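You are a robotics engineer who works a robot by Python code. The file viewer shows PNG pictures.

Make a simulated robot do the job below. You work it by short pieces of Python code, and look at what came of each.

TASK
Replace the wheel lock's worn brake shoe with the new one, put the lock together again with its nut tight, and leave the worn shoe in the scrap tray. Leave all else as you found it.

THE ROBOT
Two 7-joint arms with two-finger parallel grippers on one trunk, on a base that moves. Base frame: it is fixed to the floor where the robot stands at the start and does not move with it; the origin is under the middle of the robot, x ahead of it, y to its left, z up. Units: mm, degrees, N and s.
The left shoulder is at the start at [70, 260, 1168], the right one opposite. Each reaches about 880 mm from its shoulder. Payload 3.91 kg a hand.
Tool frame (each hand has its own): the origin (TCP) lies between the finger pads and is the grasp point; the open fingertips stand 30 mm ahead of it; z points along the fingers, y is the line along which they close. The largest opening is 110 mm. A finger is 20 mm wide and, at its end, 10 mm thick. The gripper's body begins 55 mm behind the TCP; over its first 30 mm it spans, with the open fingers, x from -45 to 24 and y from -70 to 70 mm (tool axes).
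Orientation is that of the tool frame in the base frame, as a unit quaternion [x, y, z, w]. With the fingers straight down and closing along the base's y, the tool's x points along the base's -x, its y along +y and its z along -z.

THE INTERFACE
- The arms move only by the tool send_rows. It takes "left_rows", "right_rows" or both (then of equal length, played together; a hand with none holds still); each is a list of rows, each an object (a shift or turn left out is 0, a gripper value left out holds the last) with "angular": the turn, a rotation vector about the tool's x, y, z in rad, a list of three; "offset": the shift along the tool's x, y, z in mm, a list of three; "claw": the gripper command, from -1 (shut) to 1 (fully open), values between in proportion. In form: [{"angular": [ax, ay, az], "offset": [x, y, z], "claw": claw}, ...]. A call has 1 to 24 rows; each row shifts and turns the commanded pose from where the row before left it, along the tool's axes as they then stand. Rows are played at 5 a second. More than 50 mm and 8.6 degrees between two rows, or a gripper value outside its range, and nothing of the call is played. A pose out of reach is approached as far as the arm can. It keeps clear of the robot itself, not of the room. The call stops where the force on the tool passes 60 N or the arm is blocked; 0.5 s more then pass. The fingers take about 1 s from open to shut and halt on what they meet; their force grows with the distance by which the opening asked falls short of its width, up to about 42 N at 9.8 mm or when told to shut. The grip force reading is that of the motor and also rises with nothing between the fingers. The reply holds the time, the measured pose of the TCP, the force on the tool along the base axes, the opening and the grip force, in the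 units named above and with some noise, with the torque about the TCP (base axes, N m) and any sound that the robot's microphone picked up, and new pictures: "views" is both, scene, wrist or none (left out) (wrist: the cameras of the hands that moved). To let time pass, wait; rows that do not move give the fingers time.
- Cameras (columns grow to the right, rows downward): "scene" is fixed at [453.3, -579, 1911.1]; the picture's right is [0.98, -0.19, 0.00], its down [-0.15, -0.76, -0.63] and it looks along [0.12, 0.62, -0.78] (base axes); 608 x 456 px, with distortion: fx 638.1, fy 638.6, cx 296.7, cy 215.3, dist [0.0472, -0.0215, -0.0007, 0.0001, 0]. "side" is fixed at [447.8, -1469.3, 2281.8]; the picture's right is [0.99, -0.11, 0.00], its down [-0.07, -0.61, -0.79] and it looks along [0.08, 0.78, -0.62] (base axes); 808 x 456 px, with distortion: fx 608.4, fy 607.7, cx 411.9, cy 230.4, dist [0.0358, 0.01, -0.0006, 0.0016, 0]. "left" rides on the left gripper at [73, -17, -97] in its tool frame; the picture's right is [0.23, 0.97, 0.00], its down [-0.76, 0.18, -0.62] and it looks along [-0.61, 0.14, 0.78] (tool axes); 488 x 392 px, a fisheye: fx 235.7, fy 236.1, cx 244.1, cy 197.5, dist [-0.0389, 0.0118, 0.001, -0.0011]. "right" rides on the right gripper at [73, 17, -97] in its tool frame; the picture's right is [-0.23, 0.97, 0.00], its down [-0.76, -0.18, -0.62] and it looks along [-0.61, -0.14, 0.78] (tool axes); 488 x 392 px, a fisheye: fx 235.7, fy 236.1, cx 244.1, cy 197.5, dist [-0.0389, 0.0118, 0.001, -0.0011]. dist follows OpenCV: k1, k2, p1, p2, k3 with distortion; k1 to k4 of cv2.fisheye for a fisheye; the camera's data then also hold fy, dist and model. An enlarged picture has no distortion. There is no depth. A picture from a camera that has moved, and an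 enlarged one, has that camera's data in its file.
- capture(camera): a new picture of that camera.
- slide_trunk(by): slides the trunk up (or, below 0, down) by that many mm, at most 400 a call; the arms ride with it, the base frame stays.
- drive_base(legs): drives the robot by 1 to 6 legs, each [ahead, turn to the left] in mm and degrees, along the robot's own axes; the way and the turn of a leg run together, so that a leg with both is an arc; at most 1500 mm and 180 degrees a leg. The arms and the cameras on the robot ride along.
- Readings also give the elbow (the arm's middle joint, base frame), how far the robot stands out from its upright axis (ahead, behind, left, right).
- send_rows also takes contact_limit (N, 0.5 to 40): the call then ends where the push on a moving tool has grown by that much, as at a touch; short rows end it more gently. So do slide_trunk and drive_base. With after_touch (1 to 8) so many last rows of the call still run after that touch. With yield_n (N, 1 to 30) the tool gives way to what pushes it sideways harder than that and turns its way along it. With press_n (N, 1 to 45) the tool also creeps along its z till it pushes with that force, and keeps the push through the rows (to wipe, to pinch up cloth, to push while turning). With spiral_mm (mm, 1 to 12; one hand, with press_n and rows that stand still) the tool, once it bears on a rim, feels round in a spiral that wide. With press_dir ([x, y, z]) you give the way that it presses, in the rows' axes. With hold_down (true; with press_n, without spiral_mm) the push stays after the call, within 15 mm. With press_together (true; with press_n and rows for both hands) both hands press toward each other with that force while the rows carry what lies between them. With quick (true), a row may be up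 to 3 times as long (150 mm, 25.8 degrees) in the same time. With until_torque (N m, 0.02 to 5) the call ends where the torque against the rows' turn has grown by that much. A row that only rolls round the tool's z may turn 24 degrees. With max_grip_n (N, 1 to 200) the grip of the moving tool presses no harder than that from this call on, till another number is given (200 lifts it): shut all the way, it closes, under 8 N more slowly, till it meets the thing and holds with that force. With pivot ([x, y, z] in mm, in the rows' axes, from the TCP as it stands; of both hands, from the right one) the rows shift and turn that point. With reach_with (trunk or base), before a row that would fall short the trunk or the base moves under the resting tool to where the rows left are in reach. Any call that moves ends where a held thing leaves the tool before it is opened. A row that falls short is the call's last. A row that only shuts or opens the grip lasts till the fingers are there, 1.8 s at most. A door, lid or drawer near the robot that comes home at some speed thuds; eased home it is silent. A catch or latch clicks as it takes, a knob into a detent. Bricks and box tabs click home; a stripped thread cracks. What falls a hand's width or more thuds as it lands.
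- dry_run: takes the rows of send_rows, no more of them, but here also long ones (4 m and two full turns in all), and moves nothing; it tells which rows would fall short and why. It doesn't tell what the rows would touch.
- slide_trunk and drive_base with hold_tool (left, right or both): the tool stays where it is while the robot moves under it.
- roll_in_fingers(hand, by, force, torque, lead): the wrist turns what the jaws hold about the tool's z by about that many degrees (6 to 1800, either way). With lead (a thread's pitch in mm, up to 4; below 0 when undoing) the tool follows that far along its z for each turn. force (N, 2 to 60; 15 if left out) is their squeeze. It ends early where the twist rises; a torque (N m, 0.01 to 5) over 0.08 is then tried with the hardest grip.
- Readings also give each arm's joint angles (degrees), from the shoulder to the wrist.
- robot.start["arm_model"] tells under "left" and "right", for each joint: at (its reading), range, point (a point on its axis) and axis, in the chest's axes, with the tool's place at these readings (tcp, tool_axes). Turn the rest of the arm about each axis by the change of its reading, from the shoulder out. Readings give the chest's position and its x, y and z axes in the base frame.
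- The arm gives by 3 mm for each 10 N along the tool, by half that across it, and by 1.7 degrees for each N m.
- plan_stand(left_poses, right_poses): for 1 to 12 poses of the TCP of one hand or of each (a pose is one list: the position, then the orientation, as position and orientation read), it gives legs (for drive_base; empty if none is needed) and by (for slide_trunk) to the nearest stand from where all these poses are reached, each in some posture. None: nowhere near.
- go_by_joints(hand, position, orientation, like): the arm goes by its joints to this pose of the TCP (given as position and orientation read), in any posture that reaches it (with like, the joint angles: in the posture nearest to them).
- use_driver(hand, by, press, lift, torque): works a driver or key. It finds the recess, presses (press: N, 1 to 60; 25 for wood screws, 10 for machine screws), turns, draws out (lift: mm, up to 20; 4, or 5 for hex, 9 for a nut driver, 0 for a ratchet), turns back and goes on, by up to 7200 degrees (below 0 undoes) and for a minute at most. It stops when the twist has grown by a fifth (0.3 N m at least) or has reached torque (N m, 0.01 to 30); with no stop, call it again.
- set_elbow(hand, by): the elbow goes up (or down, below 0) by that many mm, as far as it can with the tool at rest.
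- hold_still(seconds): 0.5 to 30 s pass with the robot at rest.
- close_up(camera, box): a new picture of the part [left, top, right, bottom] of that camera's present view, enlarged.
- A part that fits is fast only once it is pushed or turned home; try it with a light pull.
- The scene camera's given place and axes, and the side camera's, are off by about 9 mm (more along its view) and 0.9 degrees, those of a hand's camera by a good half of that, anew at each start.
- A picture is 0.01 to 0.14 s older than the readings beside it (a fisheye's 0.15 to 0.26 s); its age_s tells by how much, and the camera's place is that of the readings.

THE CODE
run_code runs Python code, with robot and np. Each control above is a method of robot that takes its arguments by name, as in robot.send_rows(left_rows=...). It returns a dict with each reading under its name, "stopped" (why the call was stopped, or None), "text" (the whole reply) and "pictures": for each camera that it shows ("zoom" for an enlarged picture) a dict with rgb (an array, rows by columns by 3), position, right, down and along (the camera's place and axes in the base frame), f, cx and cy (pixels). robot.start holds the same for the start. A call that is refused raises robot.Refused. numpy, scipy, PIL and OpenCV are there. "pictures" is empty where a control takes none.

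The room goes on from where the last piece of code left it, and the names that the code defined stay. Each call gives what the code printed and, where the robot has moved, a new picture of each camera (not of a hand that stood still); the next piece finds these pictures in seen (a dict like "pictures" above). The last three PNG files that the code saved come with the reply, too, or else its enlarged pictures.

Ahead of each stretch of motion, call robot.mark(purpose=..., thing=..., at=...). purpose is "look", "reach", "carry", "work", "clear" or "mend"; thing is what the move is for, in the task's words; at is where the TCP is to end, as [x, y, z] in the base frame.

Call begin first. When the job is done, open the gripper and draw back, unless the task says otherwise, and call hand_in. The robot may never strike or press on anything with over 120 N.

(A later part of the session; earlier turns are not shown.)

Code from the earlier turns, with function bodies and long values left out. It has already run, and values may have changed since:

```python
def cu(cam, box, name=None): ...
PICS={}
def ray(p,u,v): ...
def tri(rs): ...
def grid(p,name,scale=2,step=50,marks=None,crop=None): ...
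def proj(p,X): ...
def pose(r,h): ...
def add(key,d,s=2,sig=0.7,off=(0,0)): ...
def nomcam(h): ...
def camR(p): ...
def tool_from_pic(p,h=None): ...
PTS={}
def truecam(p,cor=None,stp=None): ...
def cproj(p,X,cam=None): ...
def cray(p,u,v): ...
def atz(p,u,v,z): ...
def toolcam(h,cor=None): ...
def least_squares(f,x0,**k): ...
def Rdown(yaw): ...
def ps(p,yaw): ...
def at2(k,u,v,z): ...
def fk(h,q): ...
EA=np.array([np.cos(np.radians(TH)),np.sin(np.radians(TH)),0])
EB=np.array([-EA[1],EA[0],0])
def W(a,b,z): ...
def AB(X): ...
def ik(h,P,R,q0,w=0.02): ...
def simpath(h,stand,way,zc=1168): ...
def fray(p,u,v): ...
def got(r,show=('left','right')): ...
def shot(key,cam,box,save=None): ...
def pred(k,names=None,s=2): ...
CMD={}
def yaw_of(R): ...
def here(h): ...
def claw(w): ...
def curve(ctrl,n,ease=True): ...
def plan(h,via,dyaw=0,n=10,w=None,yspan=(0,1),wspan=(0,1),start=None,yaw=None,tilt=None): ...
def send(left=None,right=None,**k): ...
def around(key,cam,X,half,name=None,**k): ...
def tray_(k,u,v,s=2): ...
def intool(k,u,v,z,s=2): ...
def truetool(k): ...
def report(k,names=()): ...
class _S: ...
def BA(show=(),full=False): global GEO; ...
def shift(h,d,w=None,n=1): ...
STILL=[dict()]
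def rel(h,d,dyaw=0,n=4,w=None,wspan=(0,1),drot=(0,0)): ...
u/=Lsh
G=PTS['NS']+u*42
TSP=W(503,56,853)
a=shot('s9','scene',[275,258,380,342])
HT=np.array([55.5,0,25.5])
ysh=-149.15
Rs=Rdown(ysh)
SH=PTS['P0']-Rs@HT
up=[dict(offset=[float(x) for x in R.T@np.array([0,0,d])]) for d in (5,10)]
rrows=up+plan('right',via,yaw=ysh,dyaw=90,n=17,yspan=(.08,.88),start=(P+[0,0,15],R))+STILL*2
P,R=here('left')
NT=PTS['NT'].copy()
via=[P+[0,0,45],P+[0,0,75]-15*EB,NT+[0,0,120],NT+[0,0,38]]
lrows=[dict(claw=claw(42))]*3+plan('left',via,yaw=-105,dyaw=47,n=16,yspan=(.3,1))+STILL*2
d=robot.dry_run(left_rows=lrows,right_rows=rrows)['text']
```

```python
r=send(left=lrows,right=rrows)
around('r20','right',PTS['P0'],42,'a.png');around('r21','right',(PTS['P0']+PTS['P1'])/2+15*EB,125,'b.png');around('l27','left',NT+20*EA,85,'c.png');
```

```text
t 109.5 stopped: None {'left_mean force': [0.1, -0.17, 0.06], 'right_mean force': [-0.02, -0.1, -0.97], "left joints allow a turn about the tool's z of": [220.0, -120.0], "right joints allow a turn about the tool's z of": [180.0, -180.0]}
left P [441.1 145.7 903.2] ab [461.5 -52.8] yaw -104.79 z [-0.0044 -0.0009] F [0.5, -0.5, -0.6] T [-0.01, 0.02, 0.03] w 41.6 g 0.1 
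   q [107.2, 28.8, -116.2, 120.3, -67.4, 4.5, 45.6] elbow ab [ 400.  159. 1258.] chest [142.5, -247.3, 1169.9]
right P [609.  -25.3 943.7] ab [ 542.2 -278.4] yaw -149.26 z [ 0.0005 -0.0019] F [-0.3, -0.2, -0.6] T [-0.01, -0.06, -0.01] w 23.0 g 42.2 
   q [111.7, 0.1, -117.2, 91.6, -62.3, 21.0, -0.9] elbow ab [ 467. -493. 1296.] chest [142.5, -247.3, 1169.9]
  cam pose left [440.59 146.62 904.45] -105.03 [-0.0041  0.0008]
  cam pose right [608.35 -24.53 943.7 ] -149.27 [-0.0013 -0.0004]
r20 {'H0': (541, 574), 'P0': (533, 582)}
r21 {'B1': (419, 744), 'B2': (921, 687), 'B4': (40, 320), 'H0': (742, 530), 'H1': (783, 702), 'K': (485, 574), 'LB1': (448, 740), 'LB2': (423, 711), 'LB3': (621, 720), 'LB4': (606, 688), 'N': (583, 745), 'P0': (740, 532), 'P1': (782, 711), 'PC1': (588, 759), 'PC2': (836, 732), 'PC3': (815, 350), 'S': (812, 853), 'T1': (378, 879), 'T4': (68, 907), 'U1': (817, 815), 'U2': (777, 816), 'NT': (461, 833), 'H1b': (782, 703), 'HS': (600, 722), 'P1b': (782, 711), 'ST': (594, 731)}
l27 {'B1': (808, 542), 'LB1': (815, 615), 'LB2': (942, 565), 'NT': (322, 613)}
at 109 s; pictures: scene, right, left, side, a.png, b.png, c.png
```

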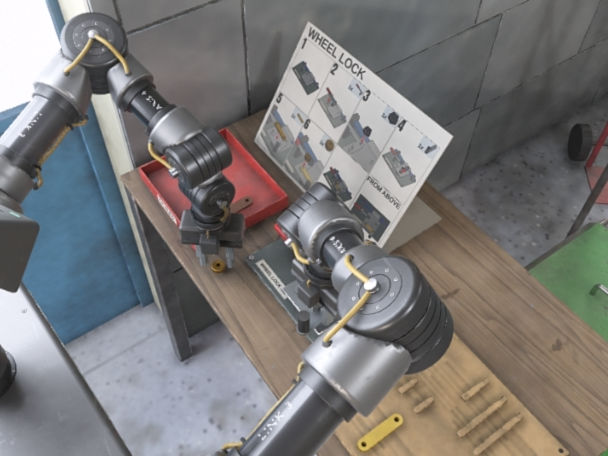

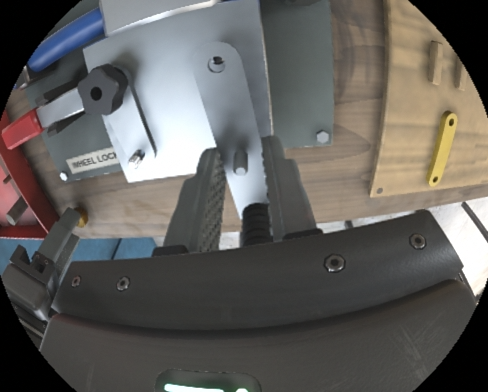

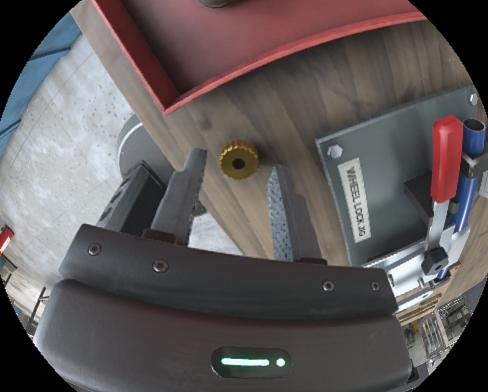

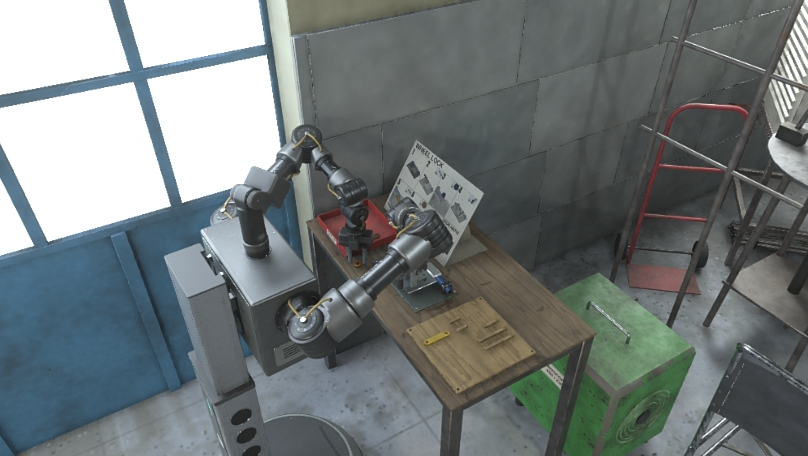

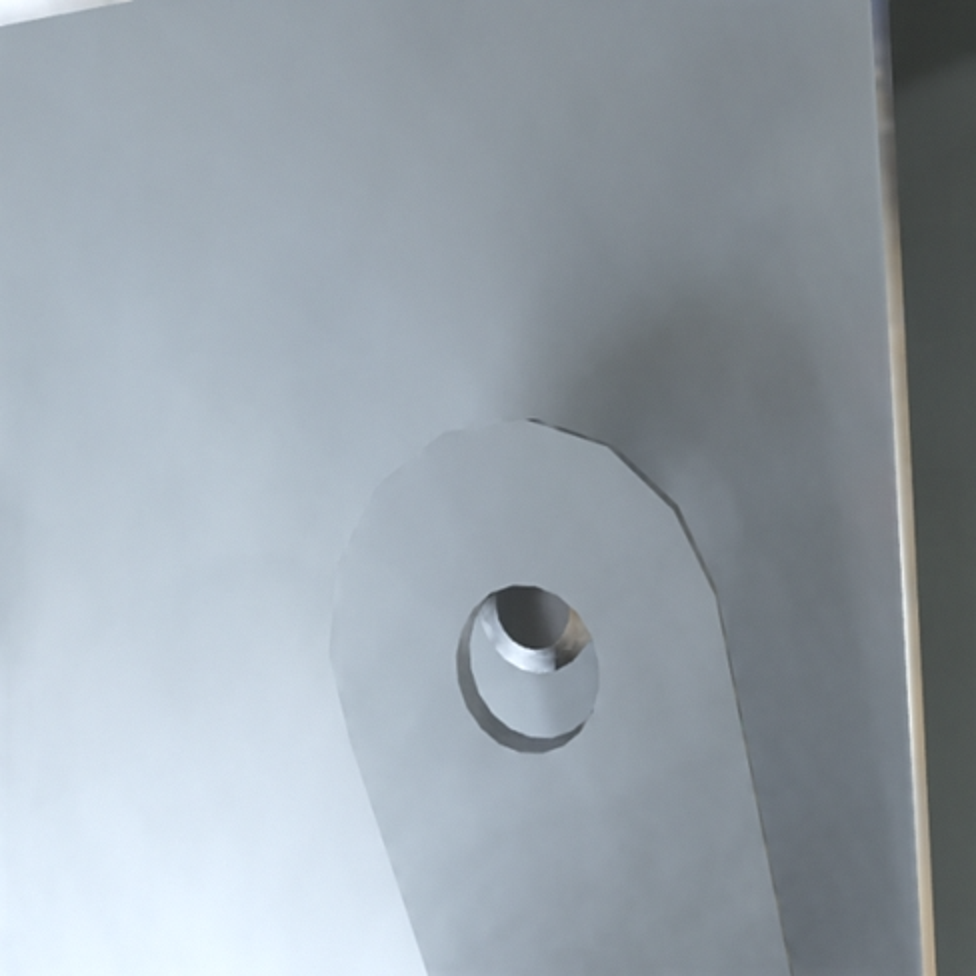

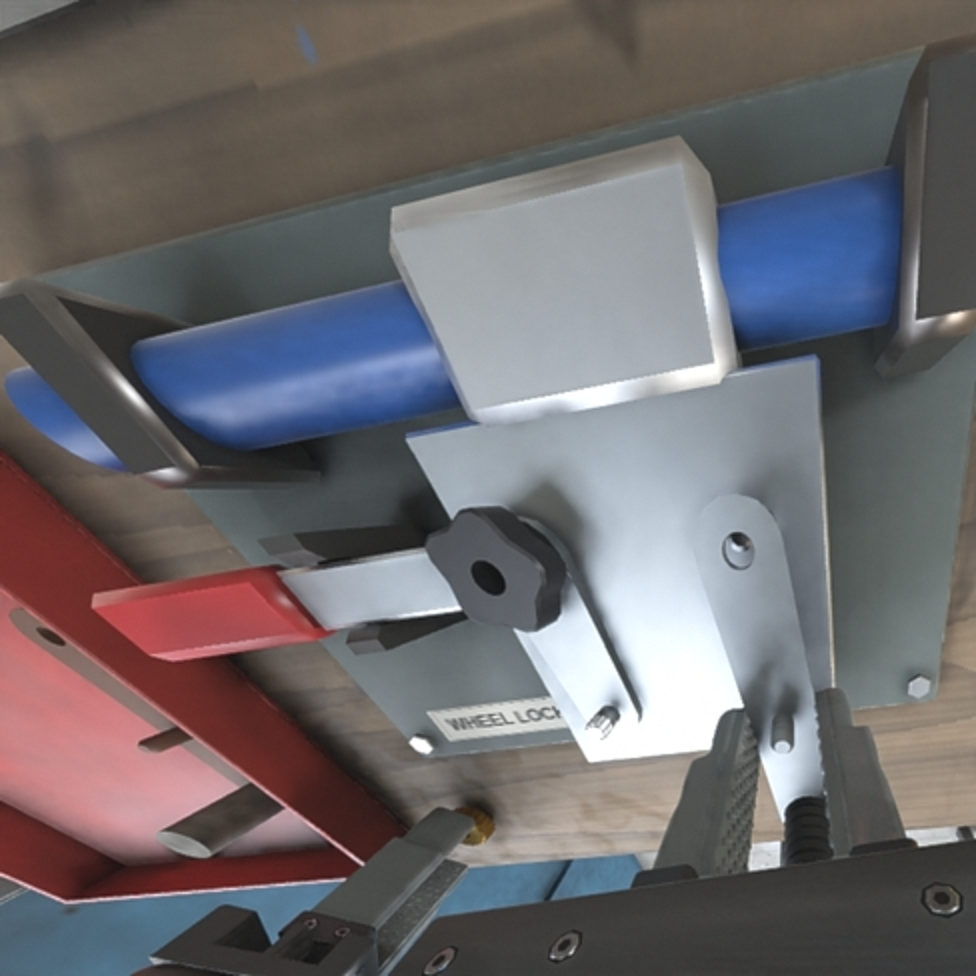

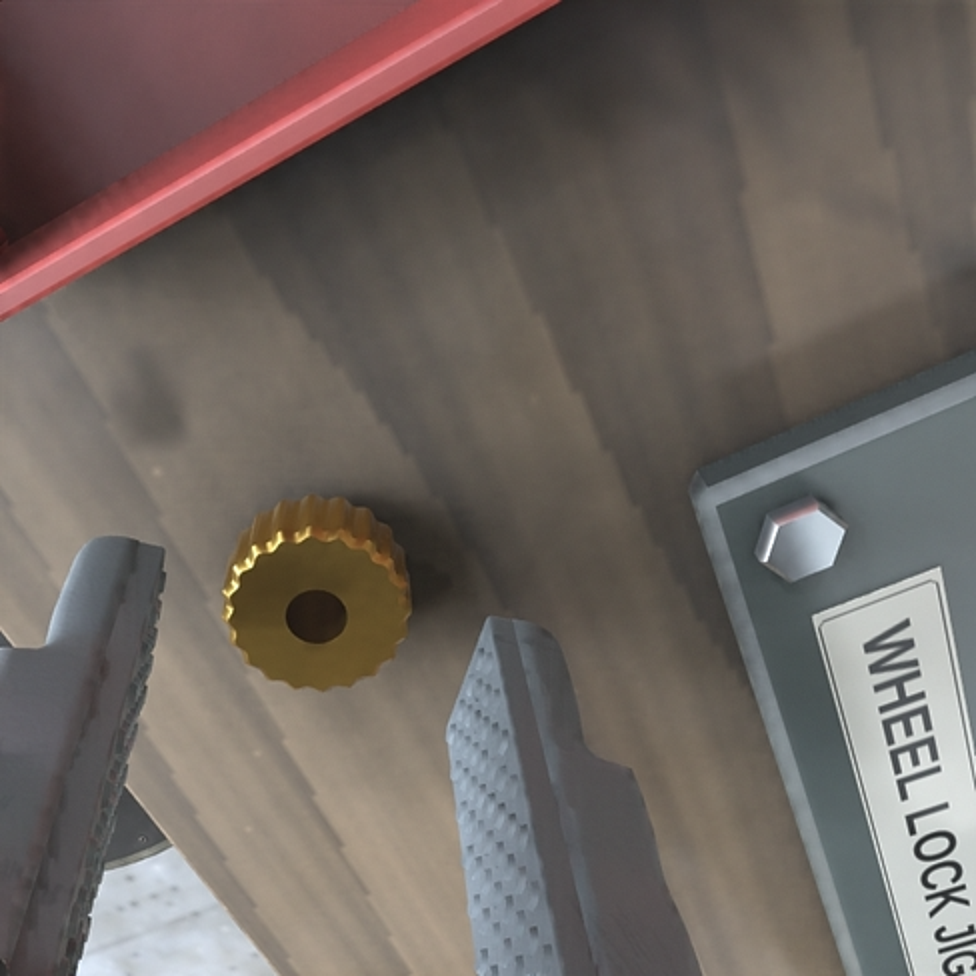

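```python
around('r22','right',(PTS['ST']+PTS['K'])/2,62,'a.png');around('r23','right',(PTS['P1']+PTS['B2'])/2,62,'b.png');
```

```text
r22 {'B1': (323, 813), 'K': (492, 380), 'LB1': (397, 802), 'LB2': (335, 728), 'LB3': (838, 751), 'LB4': (800, 670), 'N': (741, 816), 'PC1': (753, 850), 'HS': (784, 758), 'ST': (769, 779)}
r23 {'B2': (673, 520), 'H1': (96, 584), 'P1': (95, 621), 'PC2': (317, 710), 'H1b': (93, 587), 'P1b': (92, 624)}
at 109 s; pictures: a.png, b.png
```

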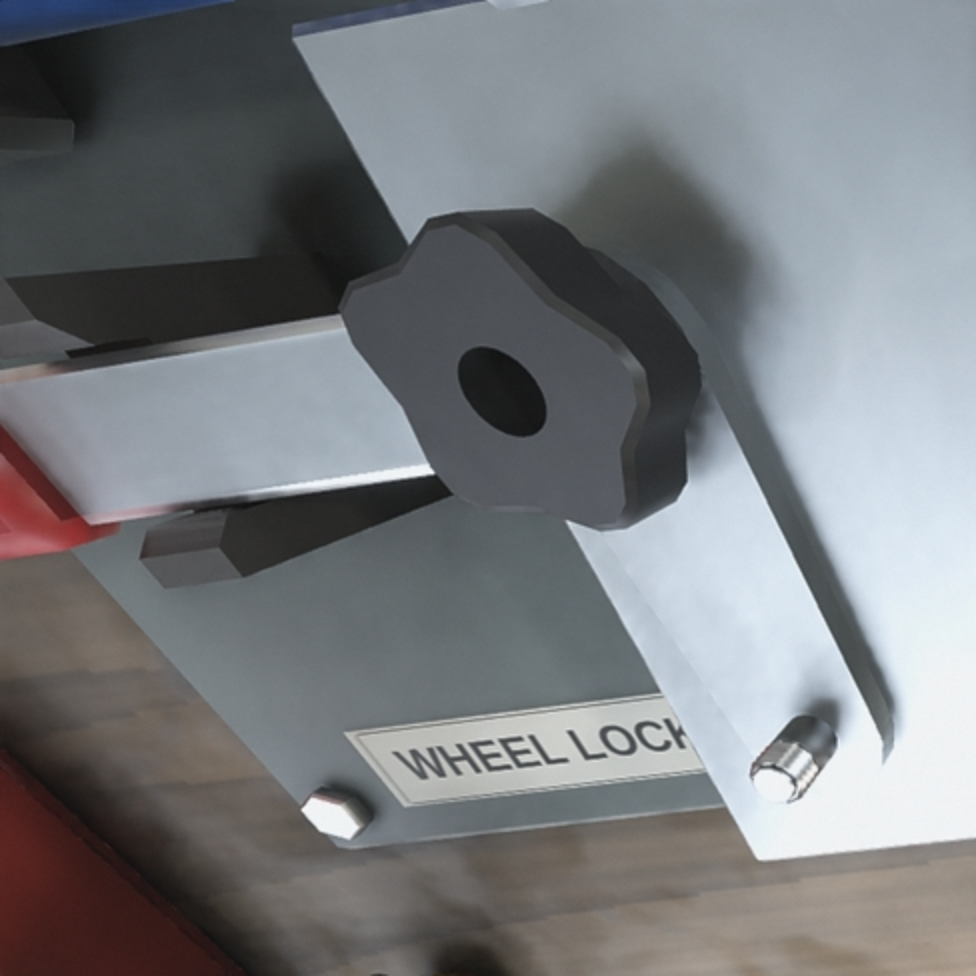

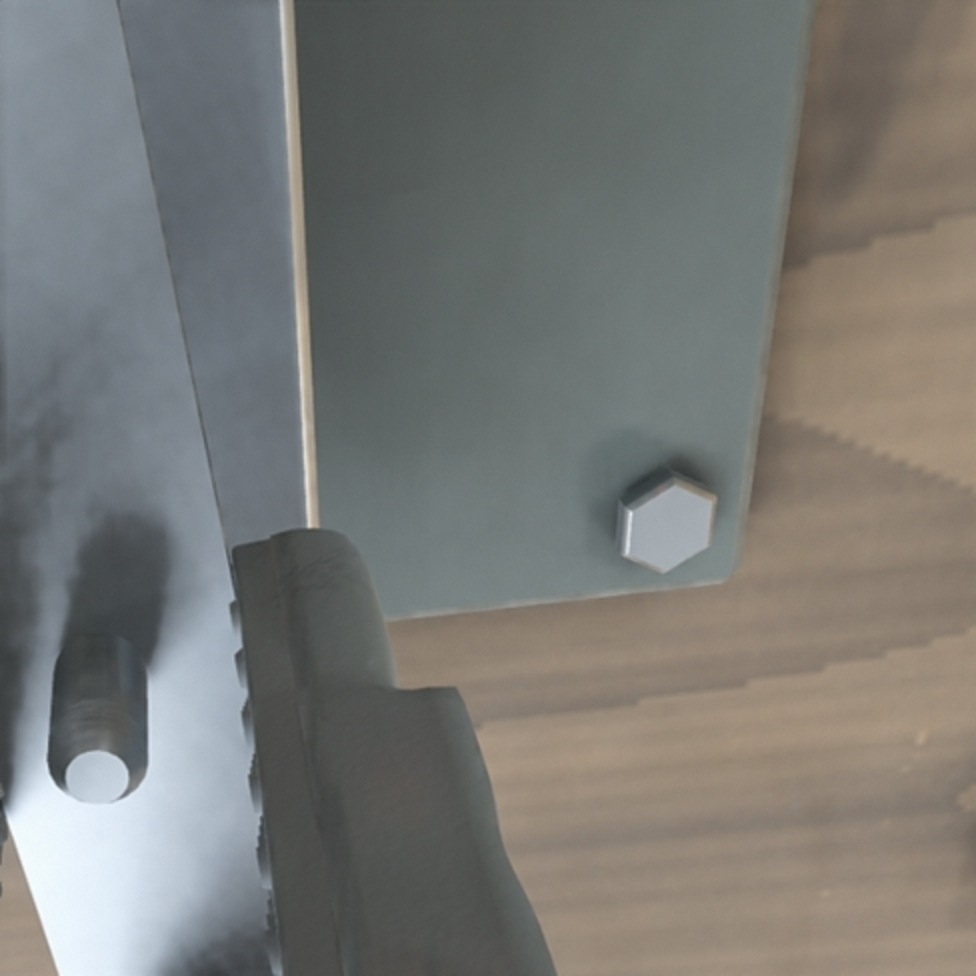

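```python
add('r20',dict(P0=(532.5,606,1.5)))
add('r22',dict(K=(502.5,391),ST=(773,784),LB1=(406,807),LB2=(344,733),B1=(331,818,1)))
add('r23',dict(B2=(668,526,1)))
add('l27',dict(NT=(316.5,616.5),B1=(804,544,1),LB1=(812,616),LB2=(941,567)))
BA(['ST','P0','P1','NT'])
report('r20',['P0','ST','P1']); report('l27',['NT'])
HT=intool('r20',527.5,669,25.2); PT=intool('r23',97,777,9.8); print(HT,PT,np.linalg.norm((HT-PT)[:2]))
P,R=truetool('r20'); Hh=P+R@HT; Pp=P+R@PT; print('hole',Hh,'pin',Pp,'dir',np.degrees(np.arctan2(*(Hh-Pp)[[1,0]])))
p0=atz(PICS['r20'],532.5/2-.5,606/2-.5,908.7); print('p0 seen',p0,'need',(p0-Hh)[:2])
for ang in (29.5,30,30.5,31):
    q=p0[:2]-52.3*np.array([np.cos(np.radians(ang)),np.sin(np.radians(ang))]); print(ang,q,np.linalg.norm(q-PTS['ST'][:2]))
```

```text
left [ 3.4 -2.8 -4.8] [-0.13  0.16 -0.11] sd [0.2 0.4 0.6] [0.09 0.08 0.06]
right [ 1.   2.7 10.5] [-0.3 -0.1 -0.3] sd [0.2 0.4 0.5] [0.09 0.08 0.06]
geo [ 9.81 55.93 29.94] cost 87.8 696
ST [584.8  42.4 915.8] [0.3 0.3 0.7]
P0 [659.2   5.3 908.7] [0.3 0.3 0.7]
P1 [614.1 -21.1 916.5] [0.3 0.3 0.7]
NT [441.1 146.4 866.3] [0.4 0.4 0.7]
('left', 0) [0.46 0.06 0.08] [-0.01 -0.05  0.04]
('left', 1) [-0.15  0.65  0.16] [-0.01 -0.1   0.02]
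('left', 2) [ 1.25 -0.02 -0.04] [-0.15  0.01 -0.1 ]
('left', 3) [-0.29 -0.76  2.29] [-0.15 -0.07 -0.04]
('left', 4) [-0.02 -0.61 -1.32] [-0.05 -0.   -0.  ]
('left', 6) [ 0.45 -0.26  0.44] [-0.03 -0.06 -0.01]
('left', 7) [ 0.26 -0.28  0.21] [-0.03 -0.01 -0.02]
('left', 10) [-1.    0.98  0.57] [0.08 0.07 0.69]
('left', 14) [0.53 0.81 0.22] [ 0.04 -0.02 -0.04]
('left', 18) [ 0.43 -0.16 -0.61] [ 0.01 -0.01 -0.01]
('right', 0) [-0.26 -0.33 -0.19] [-0.08  0.01  0.02]
('right', 1) [-0.05  0.37 -0.56] [ 0.08  0.09 -0.08]
('right', 10) [-1.23 -0.25  1.55] [-0.14  0.12  0.41]
('right', 11) [ 0.72  0.01 -0.84] [-0.04 -0.02 -0.12]
('right', 13) [ 0.17 -0.33 -0.44] [-0.02 -0.03  0.03]
('right', 14) [-0.24 -0.14 -0.12] [-0.04  0.04  0.01]
('right', 15) [-0.16 -0.19  0.8 ] [ 0.03 -0.01  0.01]
('right', 16) [-1.16 -0.14 -0.53] [-0.03  0.05  0.05]
('right', 18) [0.93 0.09 0.75] [ 0.03 -0.03 -0.08]
true tool [609.3  -24.3  944.41] -149.35 [-0.0008  0.0002] minus read [0.95 0.23 0.7 ]
   P0 in tool [58.07 -0.01 35.69] base diff [ 49.92  29.62 -35.73]
   ST in tool [ 12.93 -69.87  28.68] base diff [-24.51  66.71 -28.65]
   P1 in tool [ 5.84 -0.31 27.92] base diff [  4.85   3.25 -27.92]
true tool [441.02 146.47 903.83] -105.04 [-0.004   0.0009] minus read [ 0.43 -0.15 -0.62]
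   NT in tool [-0.02  0.25 37.56] base diff [  0.08  -0.05 -37.56]
[55.54381376  0.01621264 25.2       ] [ 2.56510841 -0.47433434  9.8       ] 52.98097636813809
hole [657.07526658   4.00492495 919.17414643] pin [611.25929259 -22.58344279 934.60592439] dir 30.12786389871088
p0 seen [659.13441889   5.31573478 908.7       ] need [2.0591523  1.31080983]
29.5 [613.61481599 -20.43801741] 69.13985697846468
30 [613.84129027 -20.83426522] 69.59445697443665
30.5 [614.0712138 -21.2285216] 70.04871306489514
31 [614.30456906 -21.62075654] 70.50259763810121
at 109 s; pictures: none, as the robot has not moved
```

```python
P,R=here('right')
def off(R,d,dyaw=0): return dict(offset=[float(x) for x in R.T@np.array(d,float)],angular=[float(x) for x in R.T@np.array([0,0,np.radians(dyaw)])])
rows=[off(R,[2.2,1.15,-1],.25),off(R,[0,0,-2])]+[off(R,[0,0,-3.2]) for _ in range(6)]
r=send(right=rows,contact_limit=5)
around('r24','right',PTS['P0'],42,'a.png');around('r25','right',(PTS['ST']+PTS['K'])/2,66,'b.png');around('r26','right',(PTS['P1']+PTS['B2'])/2,70,'c.png');
```

```text
t 111.8 stopped: stopped in row 8 (right hand): the force on the tool changed by as much as was asked; the commanded pose now lies on the row's line, as far along as the tool got {"right joints allow a turn about the tool's z of": [180.0, -180.0], 'stopped in row 8 (right hand)': "the force on the tool changed by as much as was asked; the commanded pose now lies on the row's line, as far along as the tool got"}
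right P [613.5 -22.1 926.2] ab [ 547.7 -277.4] yaw -148.79 z [-0.0058 -0.0016] F [-0.5, 0.1, 0.2] T [-0.02, 0.05, 0.02] w 23.0 g 41.2 
   q [109.6, -0.3, -118.3, 90.1, -61.6, 19.8, -2.3] elbow ab [ 468. -486. 1281.] chest [142.4, -247.2, 1169.7]
  cam pose right [612.28 -22.72 926.38] -148.73 [-0.0023 -0.0004]
r24 {'H0': (546, 567), 'P0': (536, 583)}
r25 {'B1': (365, 744), 'K': (492, 370), 'LB1': (437, 733), 'LB2': (375, 665), 'LB3': (858, 691), 'LB4': (821, 616), 'N': (752, 785), 'PC1': (773, 794), 'NT': (473, 948), 'HS': (797, 720), 'ST': (781, 744)}
r26 {'B2': (654, 488), 'H1': (109, 578), 'P1': (108, 620), 'PC2': (319, 677), 'U1': (237, 957), 'U2': (81, 957), 'H1b': (107, 581), 'P1b': (105, 623)}
at 112 s; pictures: scene, right, side, a.png, b.png, c.png
```

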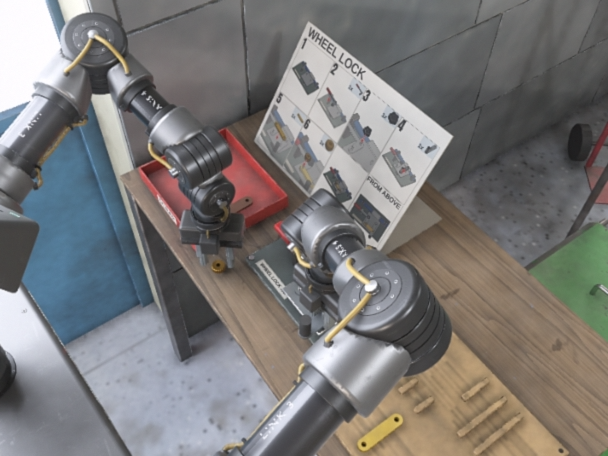

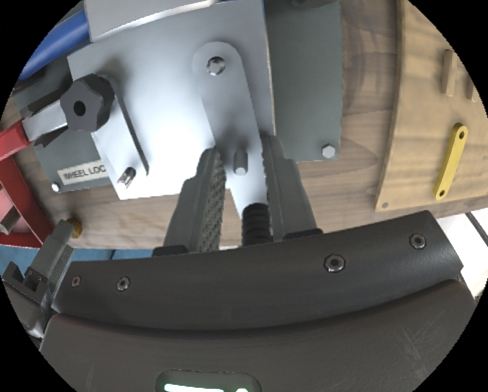

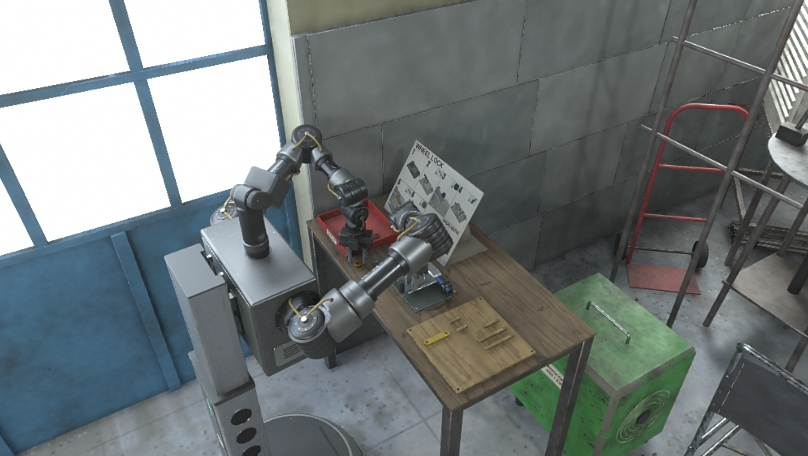

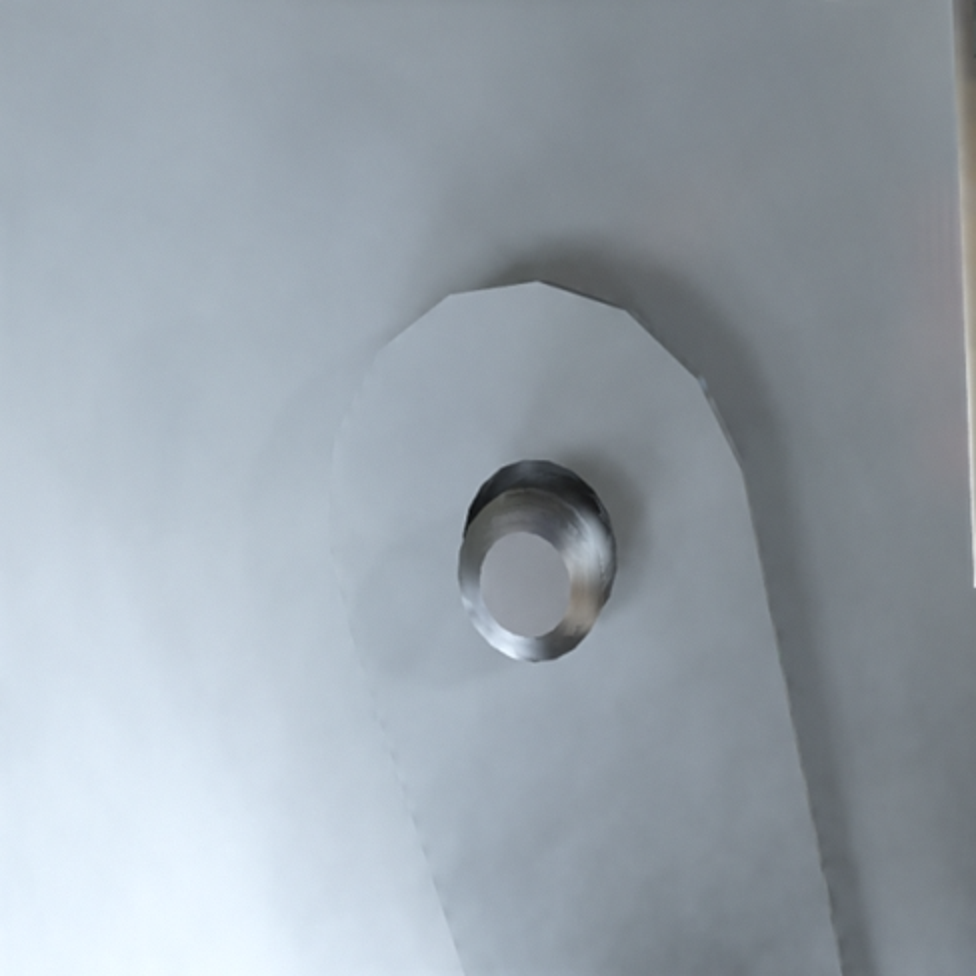

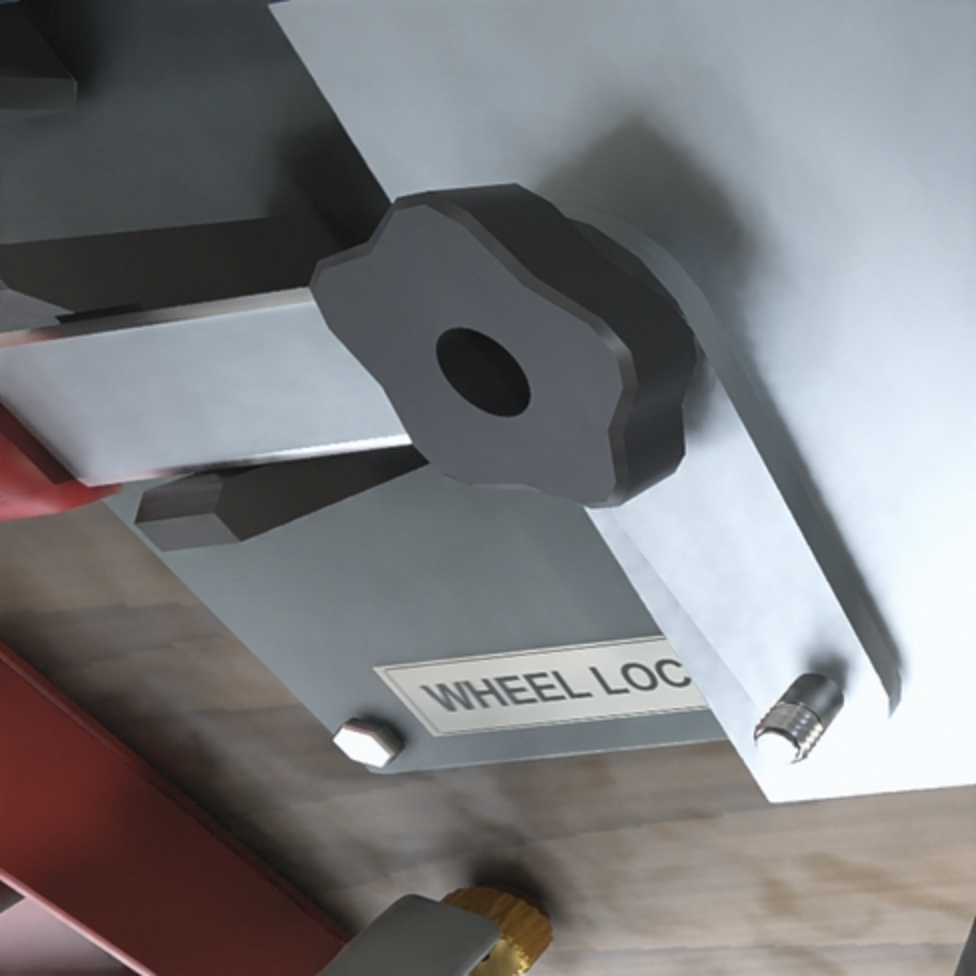

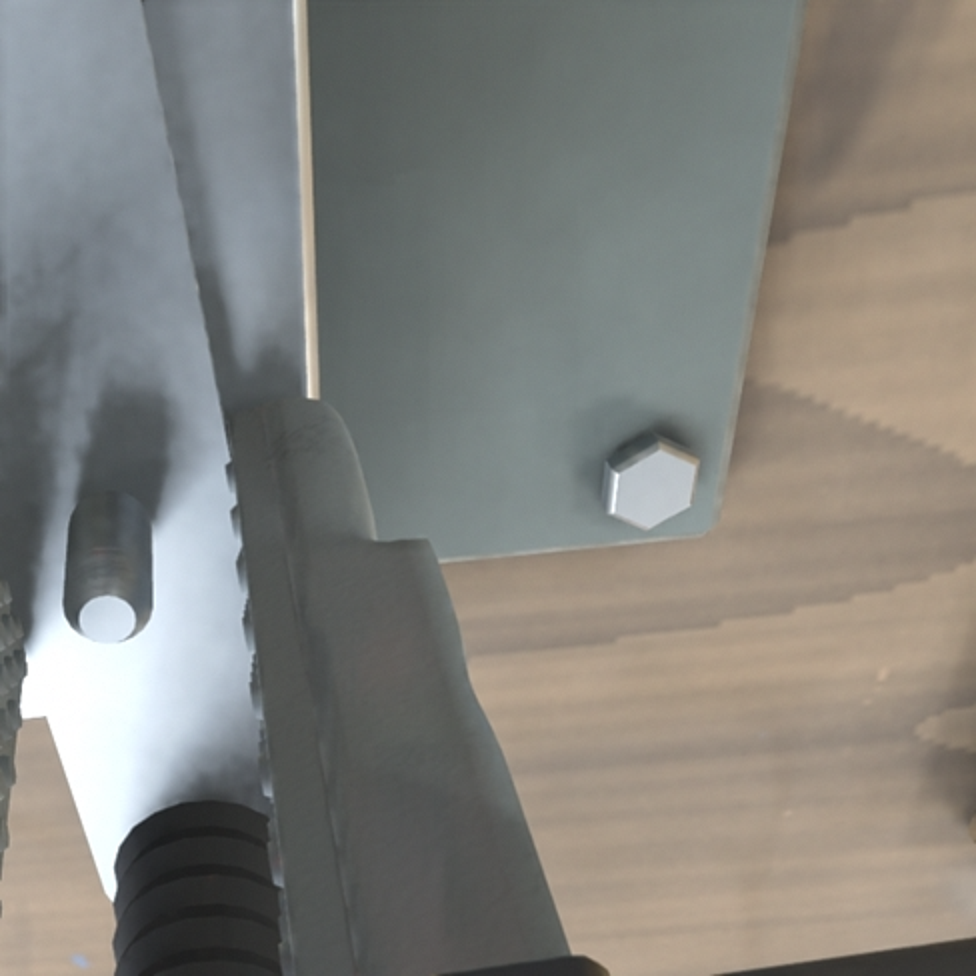

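```python
add('r24',dict(P0=(524.5,584)))
add('r25',dict(K=(483,371.5),ST=(777,747,1),LB1=(435,737),LB2=(373,668),B1=(360,749,1)))
add('r26',dict(B2=(653,486,1)))
BA(['ST','P0','P1','LA','LBb'])
report('r24',['P0','ST','P1'])
q=atz(PICS['r26'],107/2-.5,619/2-.5,916.5); print(q,np.linalg.norm((q-PTS['ST'])[:2]),np.linalg.norm((q-PTS['P0'])[:2]))
```

```text
left [ 3.4 -2.8 -4.8] [-0.13  0.16 -0.12] sd [0.2 0.4 0.6] [0.09 0.08 0.06]
right [ 1.   2.7 10.5] [-0.31 -0.1  -0.28] sd [0.2 0.4 0.5] [0.08 0.07 0.06]
geo [ 9.81 55.93 29.94] cost 90.4 716
ST [584.8  42.4 915.8] [0.3 0.3 0.7]
P0 [659.2   5.4 908.8] [0.3 0.3 0.7]
P1 [614.2 -21.  916.5] [0.3 0.3 0.7]
LA [ 698.8 -210.8  867. ] [1.5 0.5 2.6]
LBb [ 635.  -240.9  867. ] [2.7 0.6 2.7]
('left', 0) [0.47 0.06 0.08] [-0.01 -0.05  0.04]
('left', 1) [-0.16  0.66  0.18] [-0.01 -0.11  0.02]
('left', 2) [ 1.24  0.03 -0.01] [-0.15  0.01 -0.09]
('left', 3) [-0.29 -0.72  2.32] [-0.16 -0.08 -0.03]
('left', 4) [-0.02 -0.57 -1.29] [-0.05 -0.    0.  ]
('left', 6) [ 0.45 -0.25  0.47] [-0.03 -0.06 -0.01]
('left', 7) [ 0.26 -0.27  0.24] [-0.03 -0.01 -0.02]
('left', 10) [-1.01  0.95  0.6 ] [0.08 0.07 0.7 ]
('left', 14) [0.53 0.84 0.23] [ 0.04 -0.03 -0.03]
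('left', 18) [ 0.41 -0.19 -0.58] [ 0.   -0.01 -0.01]
('right', 0) [-0.29 -0.3  -0.17] [-0.09  0.01  0.04]
('right', 1) [-0.05  0.37 -0.52] [ 0.07  0.09 -0.06]
('right', 10) [-1.26 -0.21  1.61] [-0.14  0.12  0.42]
('right', 11) [ 0.69  0.05 -0.77] [-0.04 -0.02 -0.11]
('right', 13) [ 0.16 -0.28 -0.43] [-0.01 -0.02  0.03]
('right', 14) [-0.2  -0.09 -0.07] [-0.04  0.04  0.01]
('right', 15) [-0.12 -0.13  0.85] [ 0.03 -0.01  0.01]
('right', 16) [-1.16 -0.1  -0.47] [-0.03  0.05  0.05]
('right', 18) [0.93 0.17 0.79] [ 0.04 -0.03 -0.05]
('right', 19) [ 0.03 -0.42 -0.47] [-0.04 -0.03 -0.12]
true tool [612.3  -23.06 925.89] -148.84 [-0.0019 -0.0011] minus read [ 0.03 -0.35 -0.48]
   P0 in tool [54.87 -0.07 17.01] base diff [ 46.89  28.43 -17.13]
   ST in tool [ 10.36 -70.29  10.08] base diff [-27.52  65.51 -10.1 ]
   P1 in tool [ 2.66 -0.8   9.36] base diff [ 1.85  2.05 -9.37]
[614.58983885 -21.22209255 916.5       ] 70.29369600644692 51.92378244061905
at 112 s; pictures: none, as the robot has not moved
```

```python
LG=(PTS['LA']+PTS['LBb'])/2+.5*EA; LG[2]=893.5
robot.mark(purpose='reach',thing="the wheel lock's link",at=[float(x) for x in LG])
P,R=here('right'); CMD['right'][2]=38
via=[P+[0,0,35],P+[0,0,65]-20*EB,LG+[0,0,95],LG]
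rrows=[dict(claw=claw(38))]*3+plan('right',via,yaw=-154.8,dyaw=-6,n=14,yspan=(.3,.9))+STILL*2
print(np.array([AB(x) for x in curve([P]+via,14)[0]]).round().tolist())
lrows=STILL*10+rel('left',[0,0,-19.8],n=7,w=38)+STILL*2
d=robot.dry_run(left_rows=lrows,right_rows=rrows)['text'];print(d)
if d.startswith('every'): r=send(left=lrows,right=rrows)
around('r27','right',LG+[0,0,-25],90,'a.png');around('l28','left',NT+20*EA,95,'b.png')
a=shot('s10','scene',[275,258,380,342]); grid(a,'c.png',step=0); pred('s10')
```

```text
right max step 29.1 0.8
[[546.0, -278.0, 938.0], [546.0, -280.0, 955.0], [546.0, -286.0, 974.0], [544.0, -307.0, 985.0], [539.0, -333.0, 989.0], [534.0, -360.0, 990.0], [529.0, -389.0, 990.0], [524.0, -417.0, 987.0], [519.0, -444.0, 978.0], [515.0, -464.0, 962.0], [513.0, -476.0, 942.0], [512.0, -482.0, 922.0], [511.0, -484.0, 905.0], [511.0, -485.0, 894.0]]
left max step 3.7 0.0
every row is in reach
t 116.0 stopped: None {'left_mean force': [-0.39, -0.42, -0.3], 'right_mean force': [0.1, -0.07, 0.1], "left joints allow a turn about the tool's z of": [220.0, -130.0], "right joints allow a turn about the tool's z of": [180.0, -170.0]}
left P [440.2 146.9 885.1] ab [461.2 -51.3] yaw -104.95 z [-0.0028  0.0004] F [-0.9, 0.9, 0.3] T [0.01, 0.02, 0.01] w 38.5 g 0.2 
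   q [104.6, 28.5, -117.0, 119.3, -66.6, 1.9, 44.7] elbow ab [ 405.  155. 1243.] chest [142.5, -247.2, 1170.2]
right P [ 668.1 -227.6  892.3] ab [ 511.  -486.8] yaw -154.57 z [0.0011 0.0043] F [-0.3, 0.7, -0.3] T [-0.01, 0.0, -0.02] w 38.3 g 0.1 
   q [109.7, 30.0, -124.1, 116.1, -61.2, 5.1, -4.7] elbow ab [ 450. -686. 1268.] chest [142.5, -247.2, 1170.2]
  cam pose left [440.86 145.87 885.26] -105.04 [-0.0044 -0.0007]
  cam pose right [ 667.19 -227.15  893.9 ] -154.5 [0.0018 0.0044]
r27 {'D2': (142, 853), 'LA': (421, 249), 'LBb': (554, 748)}
l28 {'B1': (797, 530), 'LB1': (802, 596), 'LB2': (928, 550), 'LB3': (891, 954), 'NT': (318, 598)}
s10 {'G4': (1101, 49), 'H0': (795, 452), 'H1': (566, 608), 'K': (549, 112), 'LB3': (139, 446), 'LB4': (223, 395), 'N': (317, 261), 'P0': (797, 434), 'P1': (567, 587), 'PC1': (114, 331), 'PC2': (513, 822), 'PC3': (1038, 486), 'S': (364, 668), 'H1b': (563, 608), 'HS': (317, 308), 'P1b': (565, 586), 'ST': (318, 290)}
at 116 s; pictures: scene, right, left, side, a.png, b.png, c.png
```

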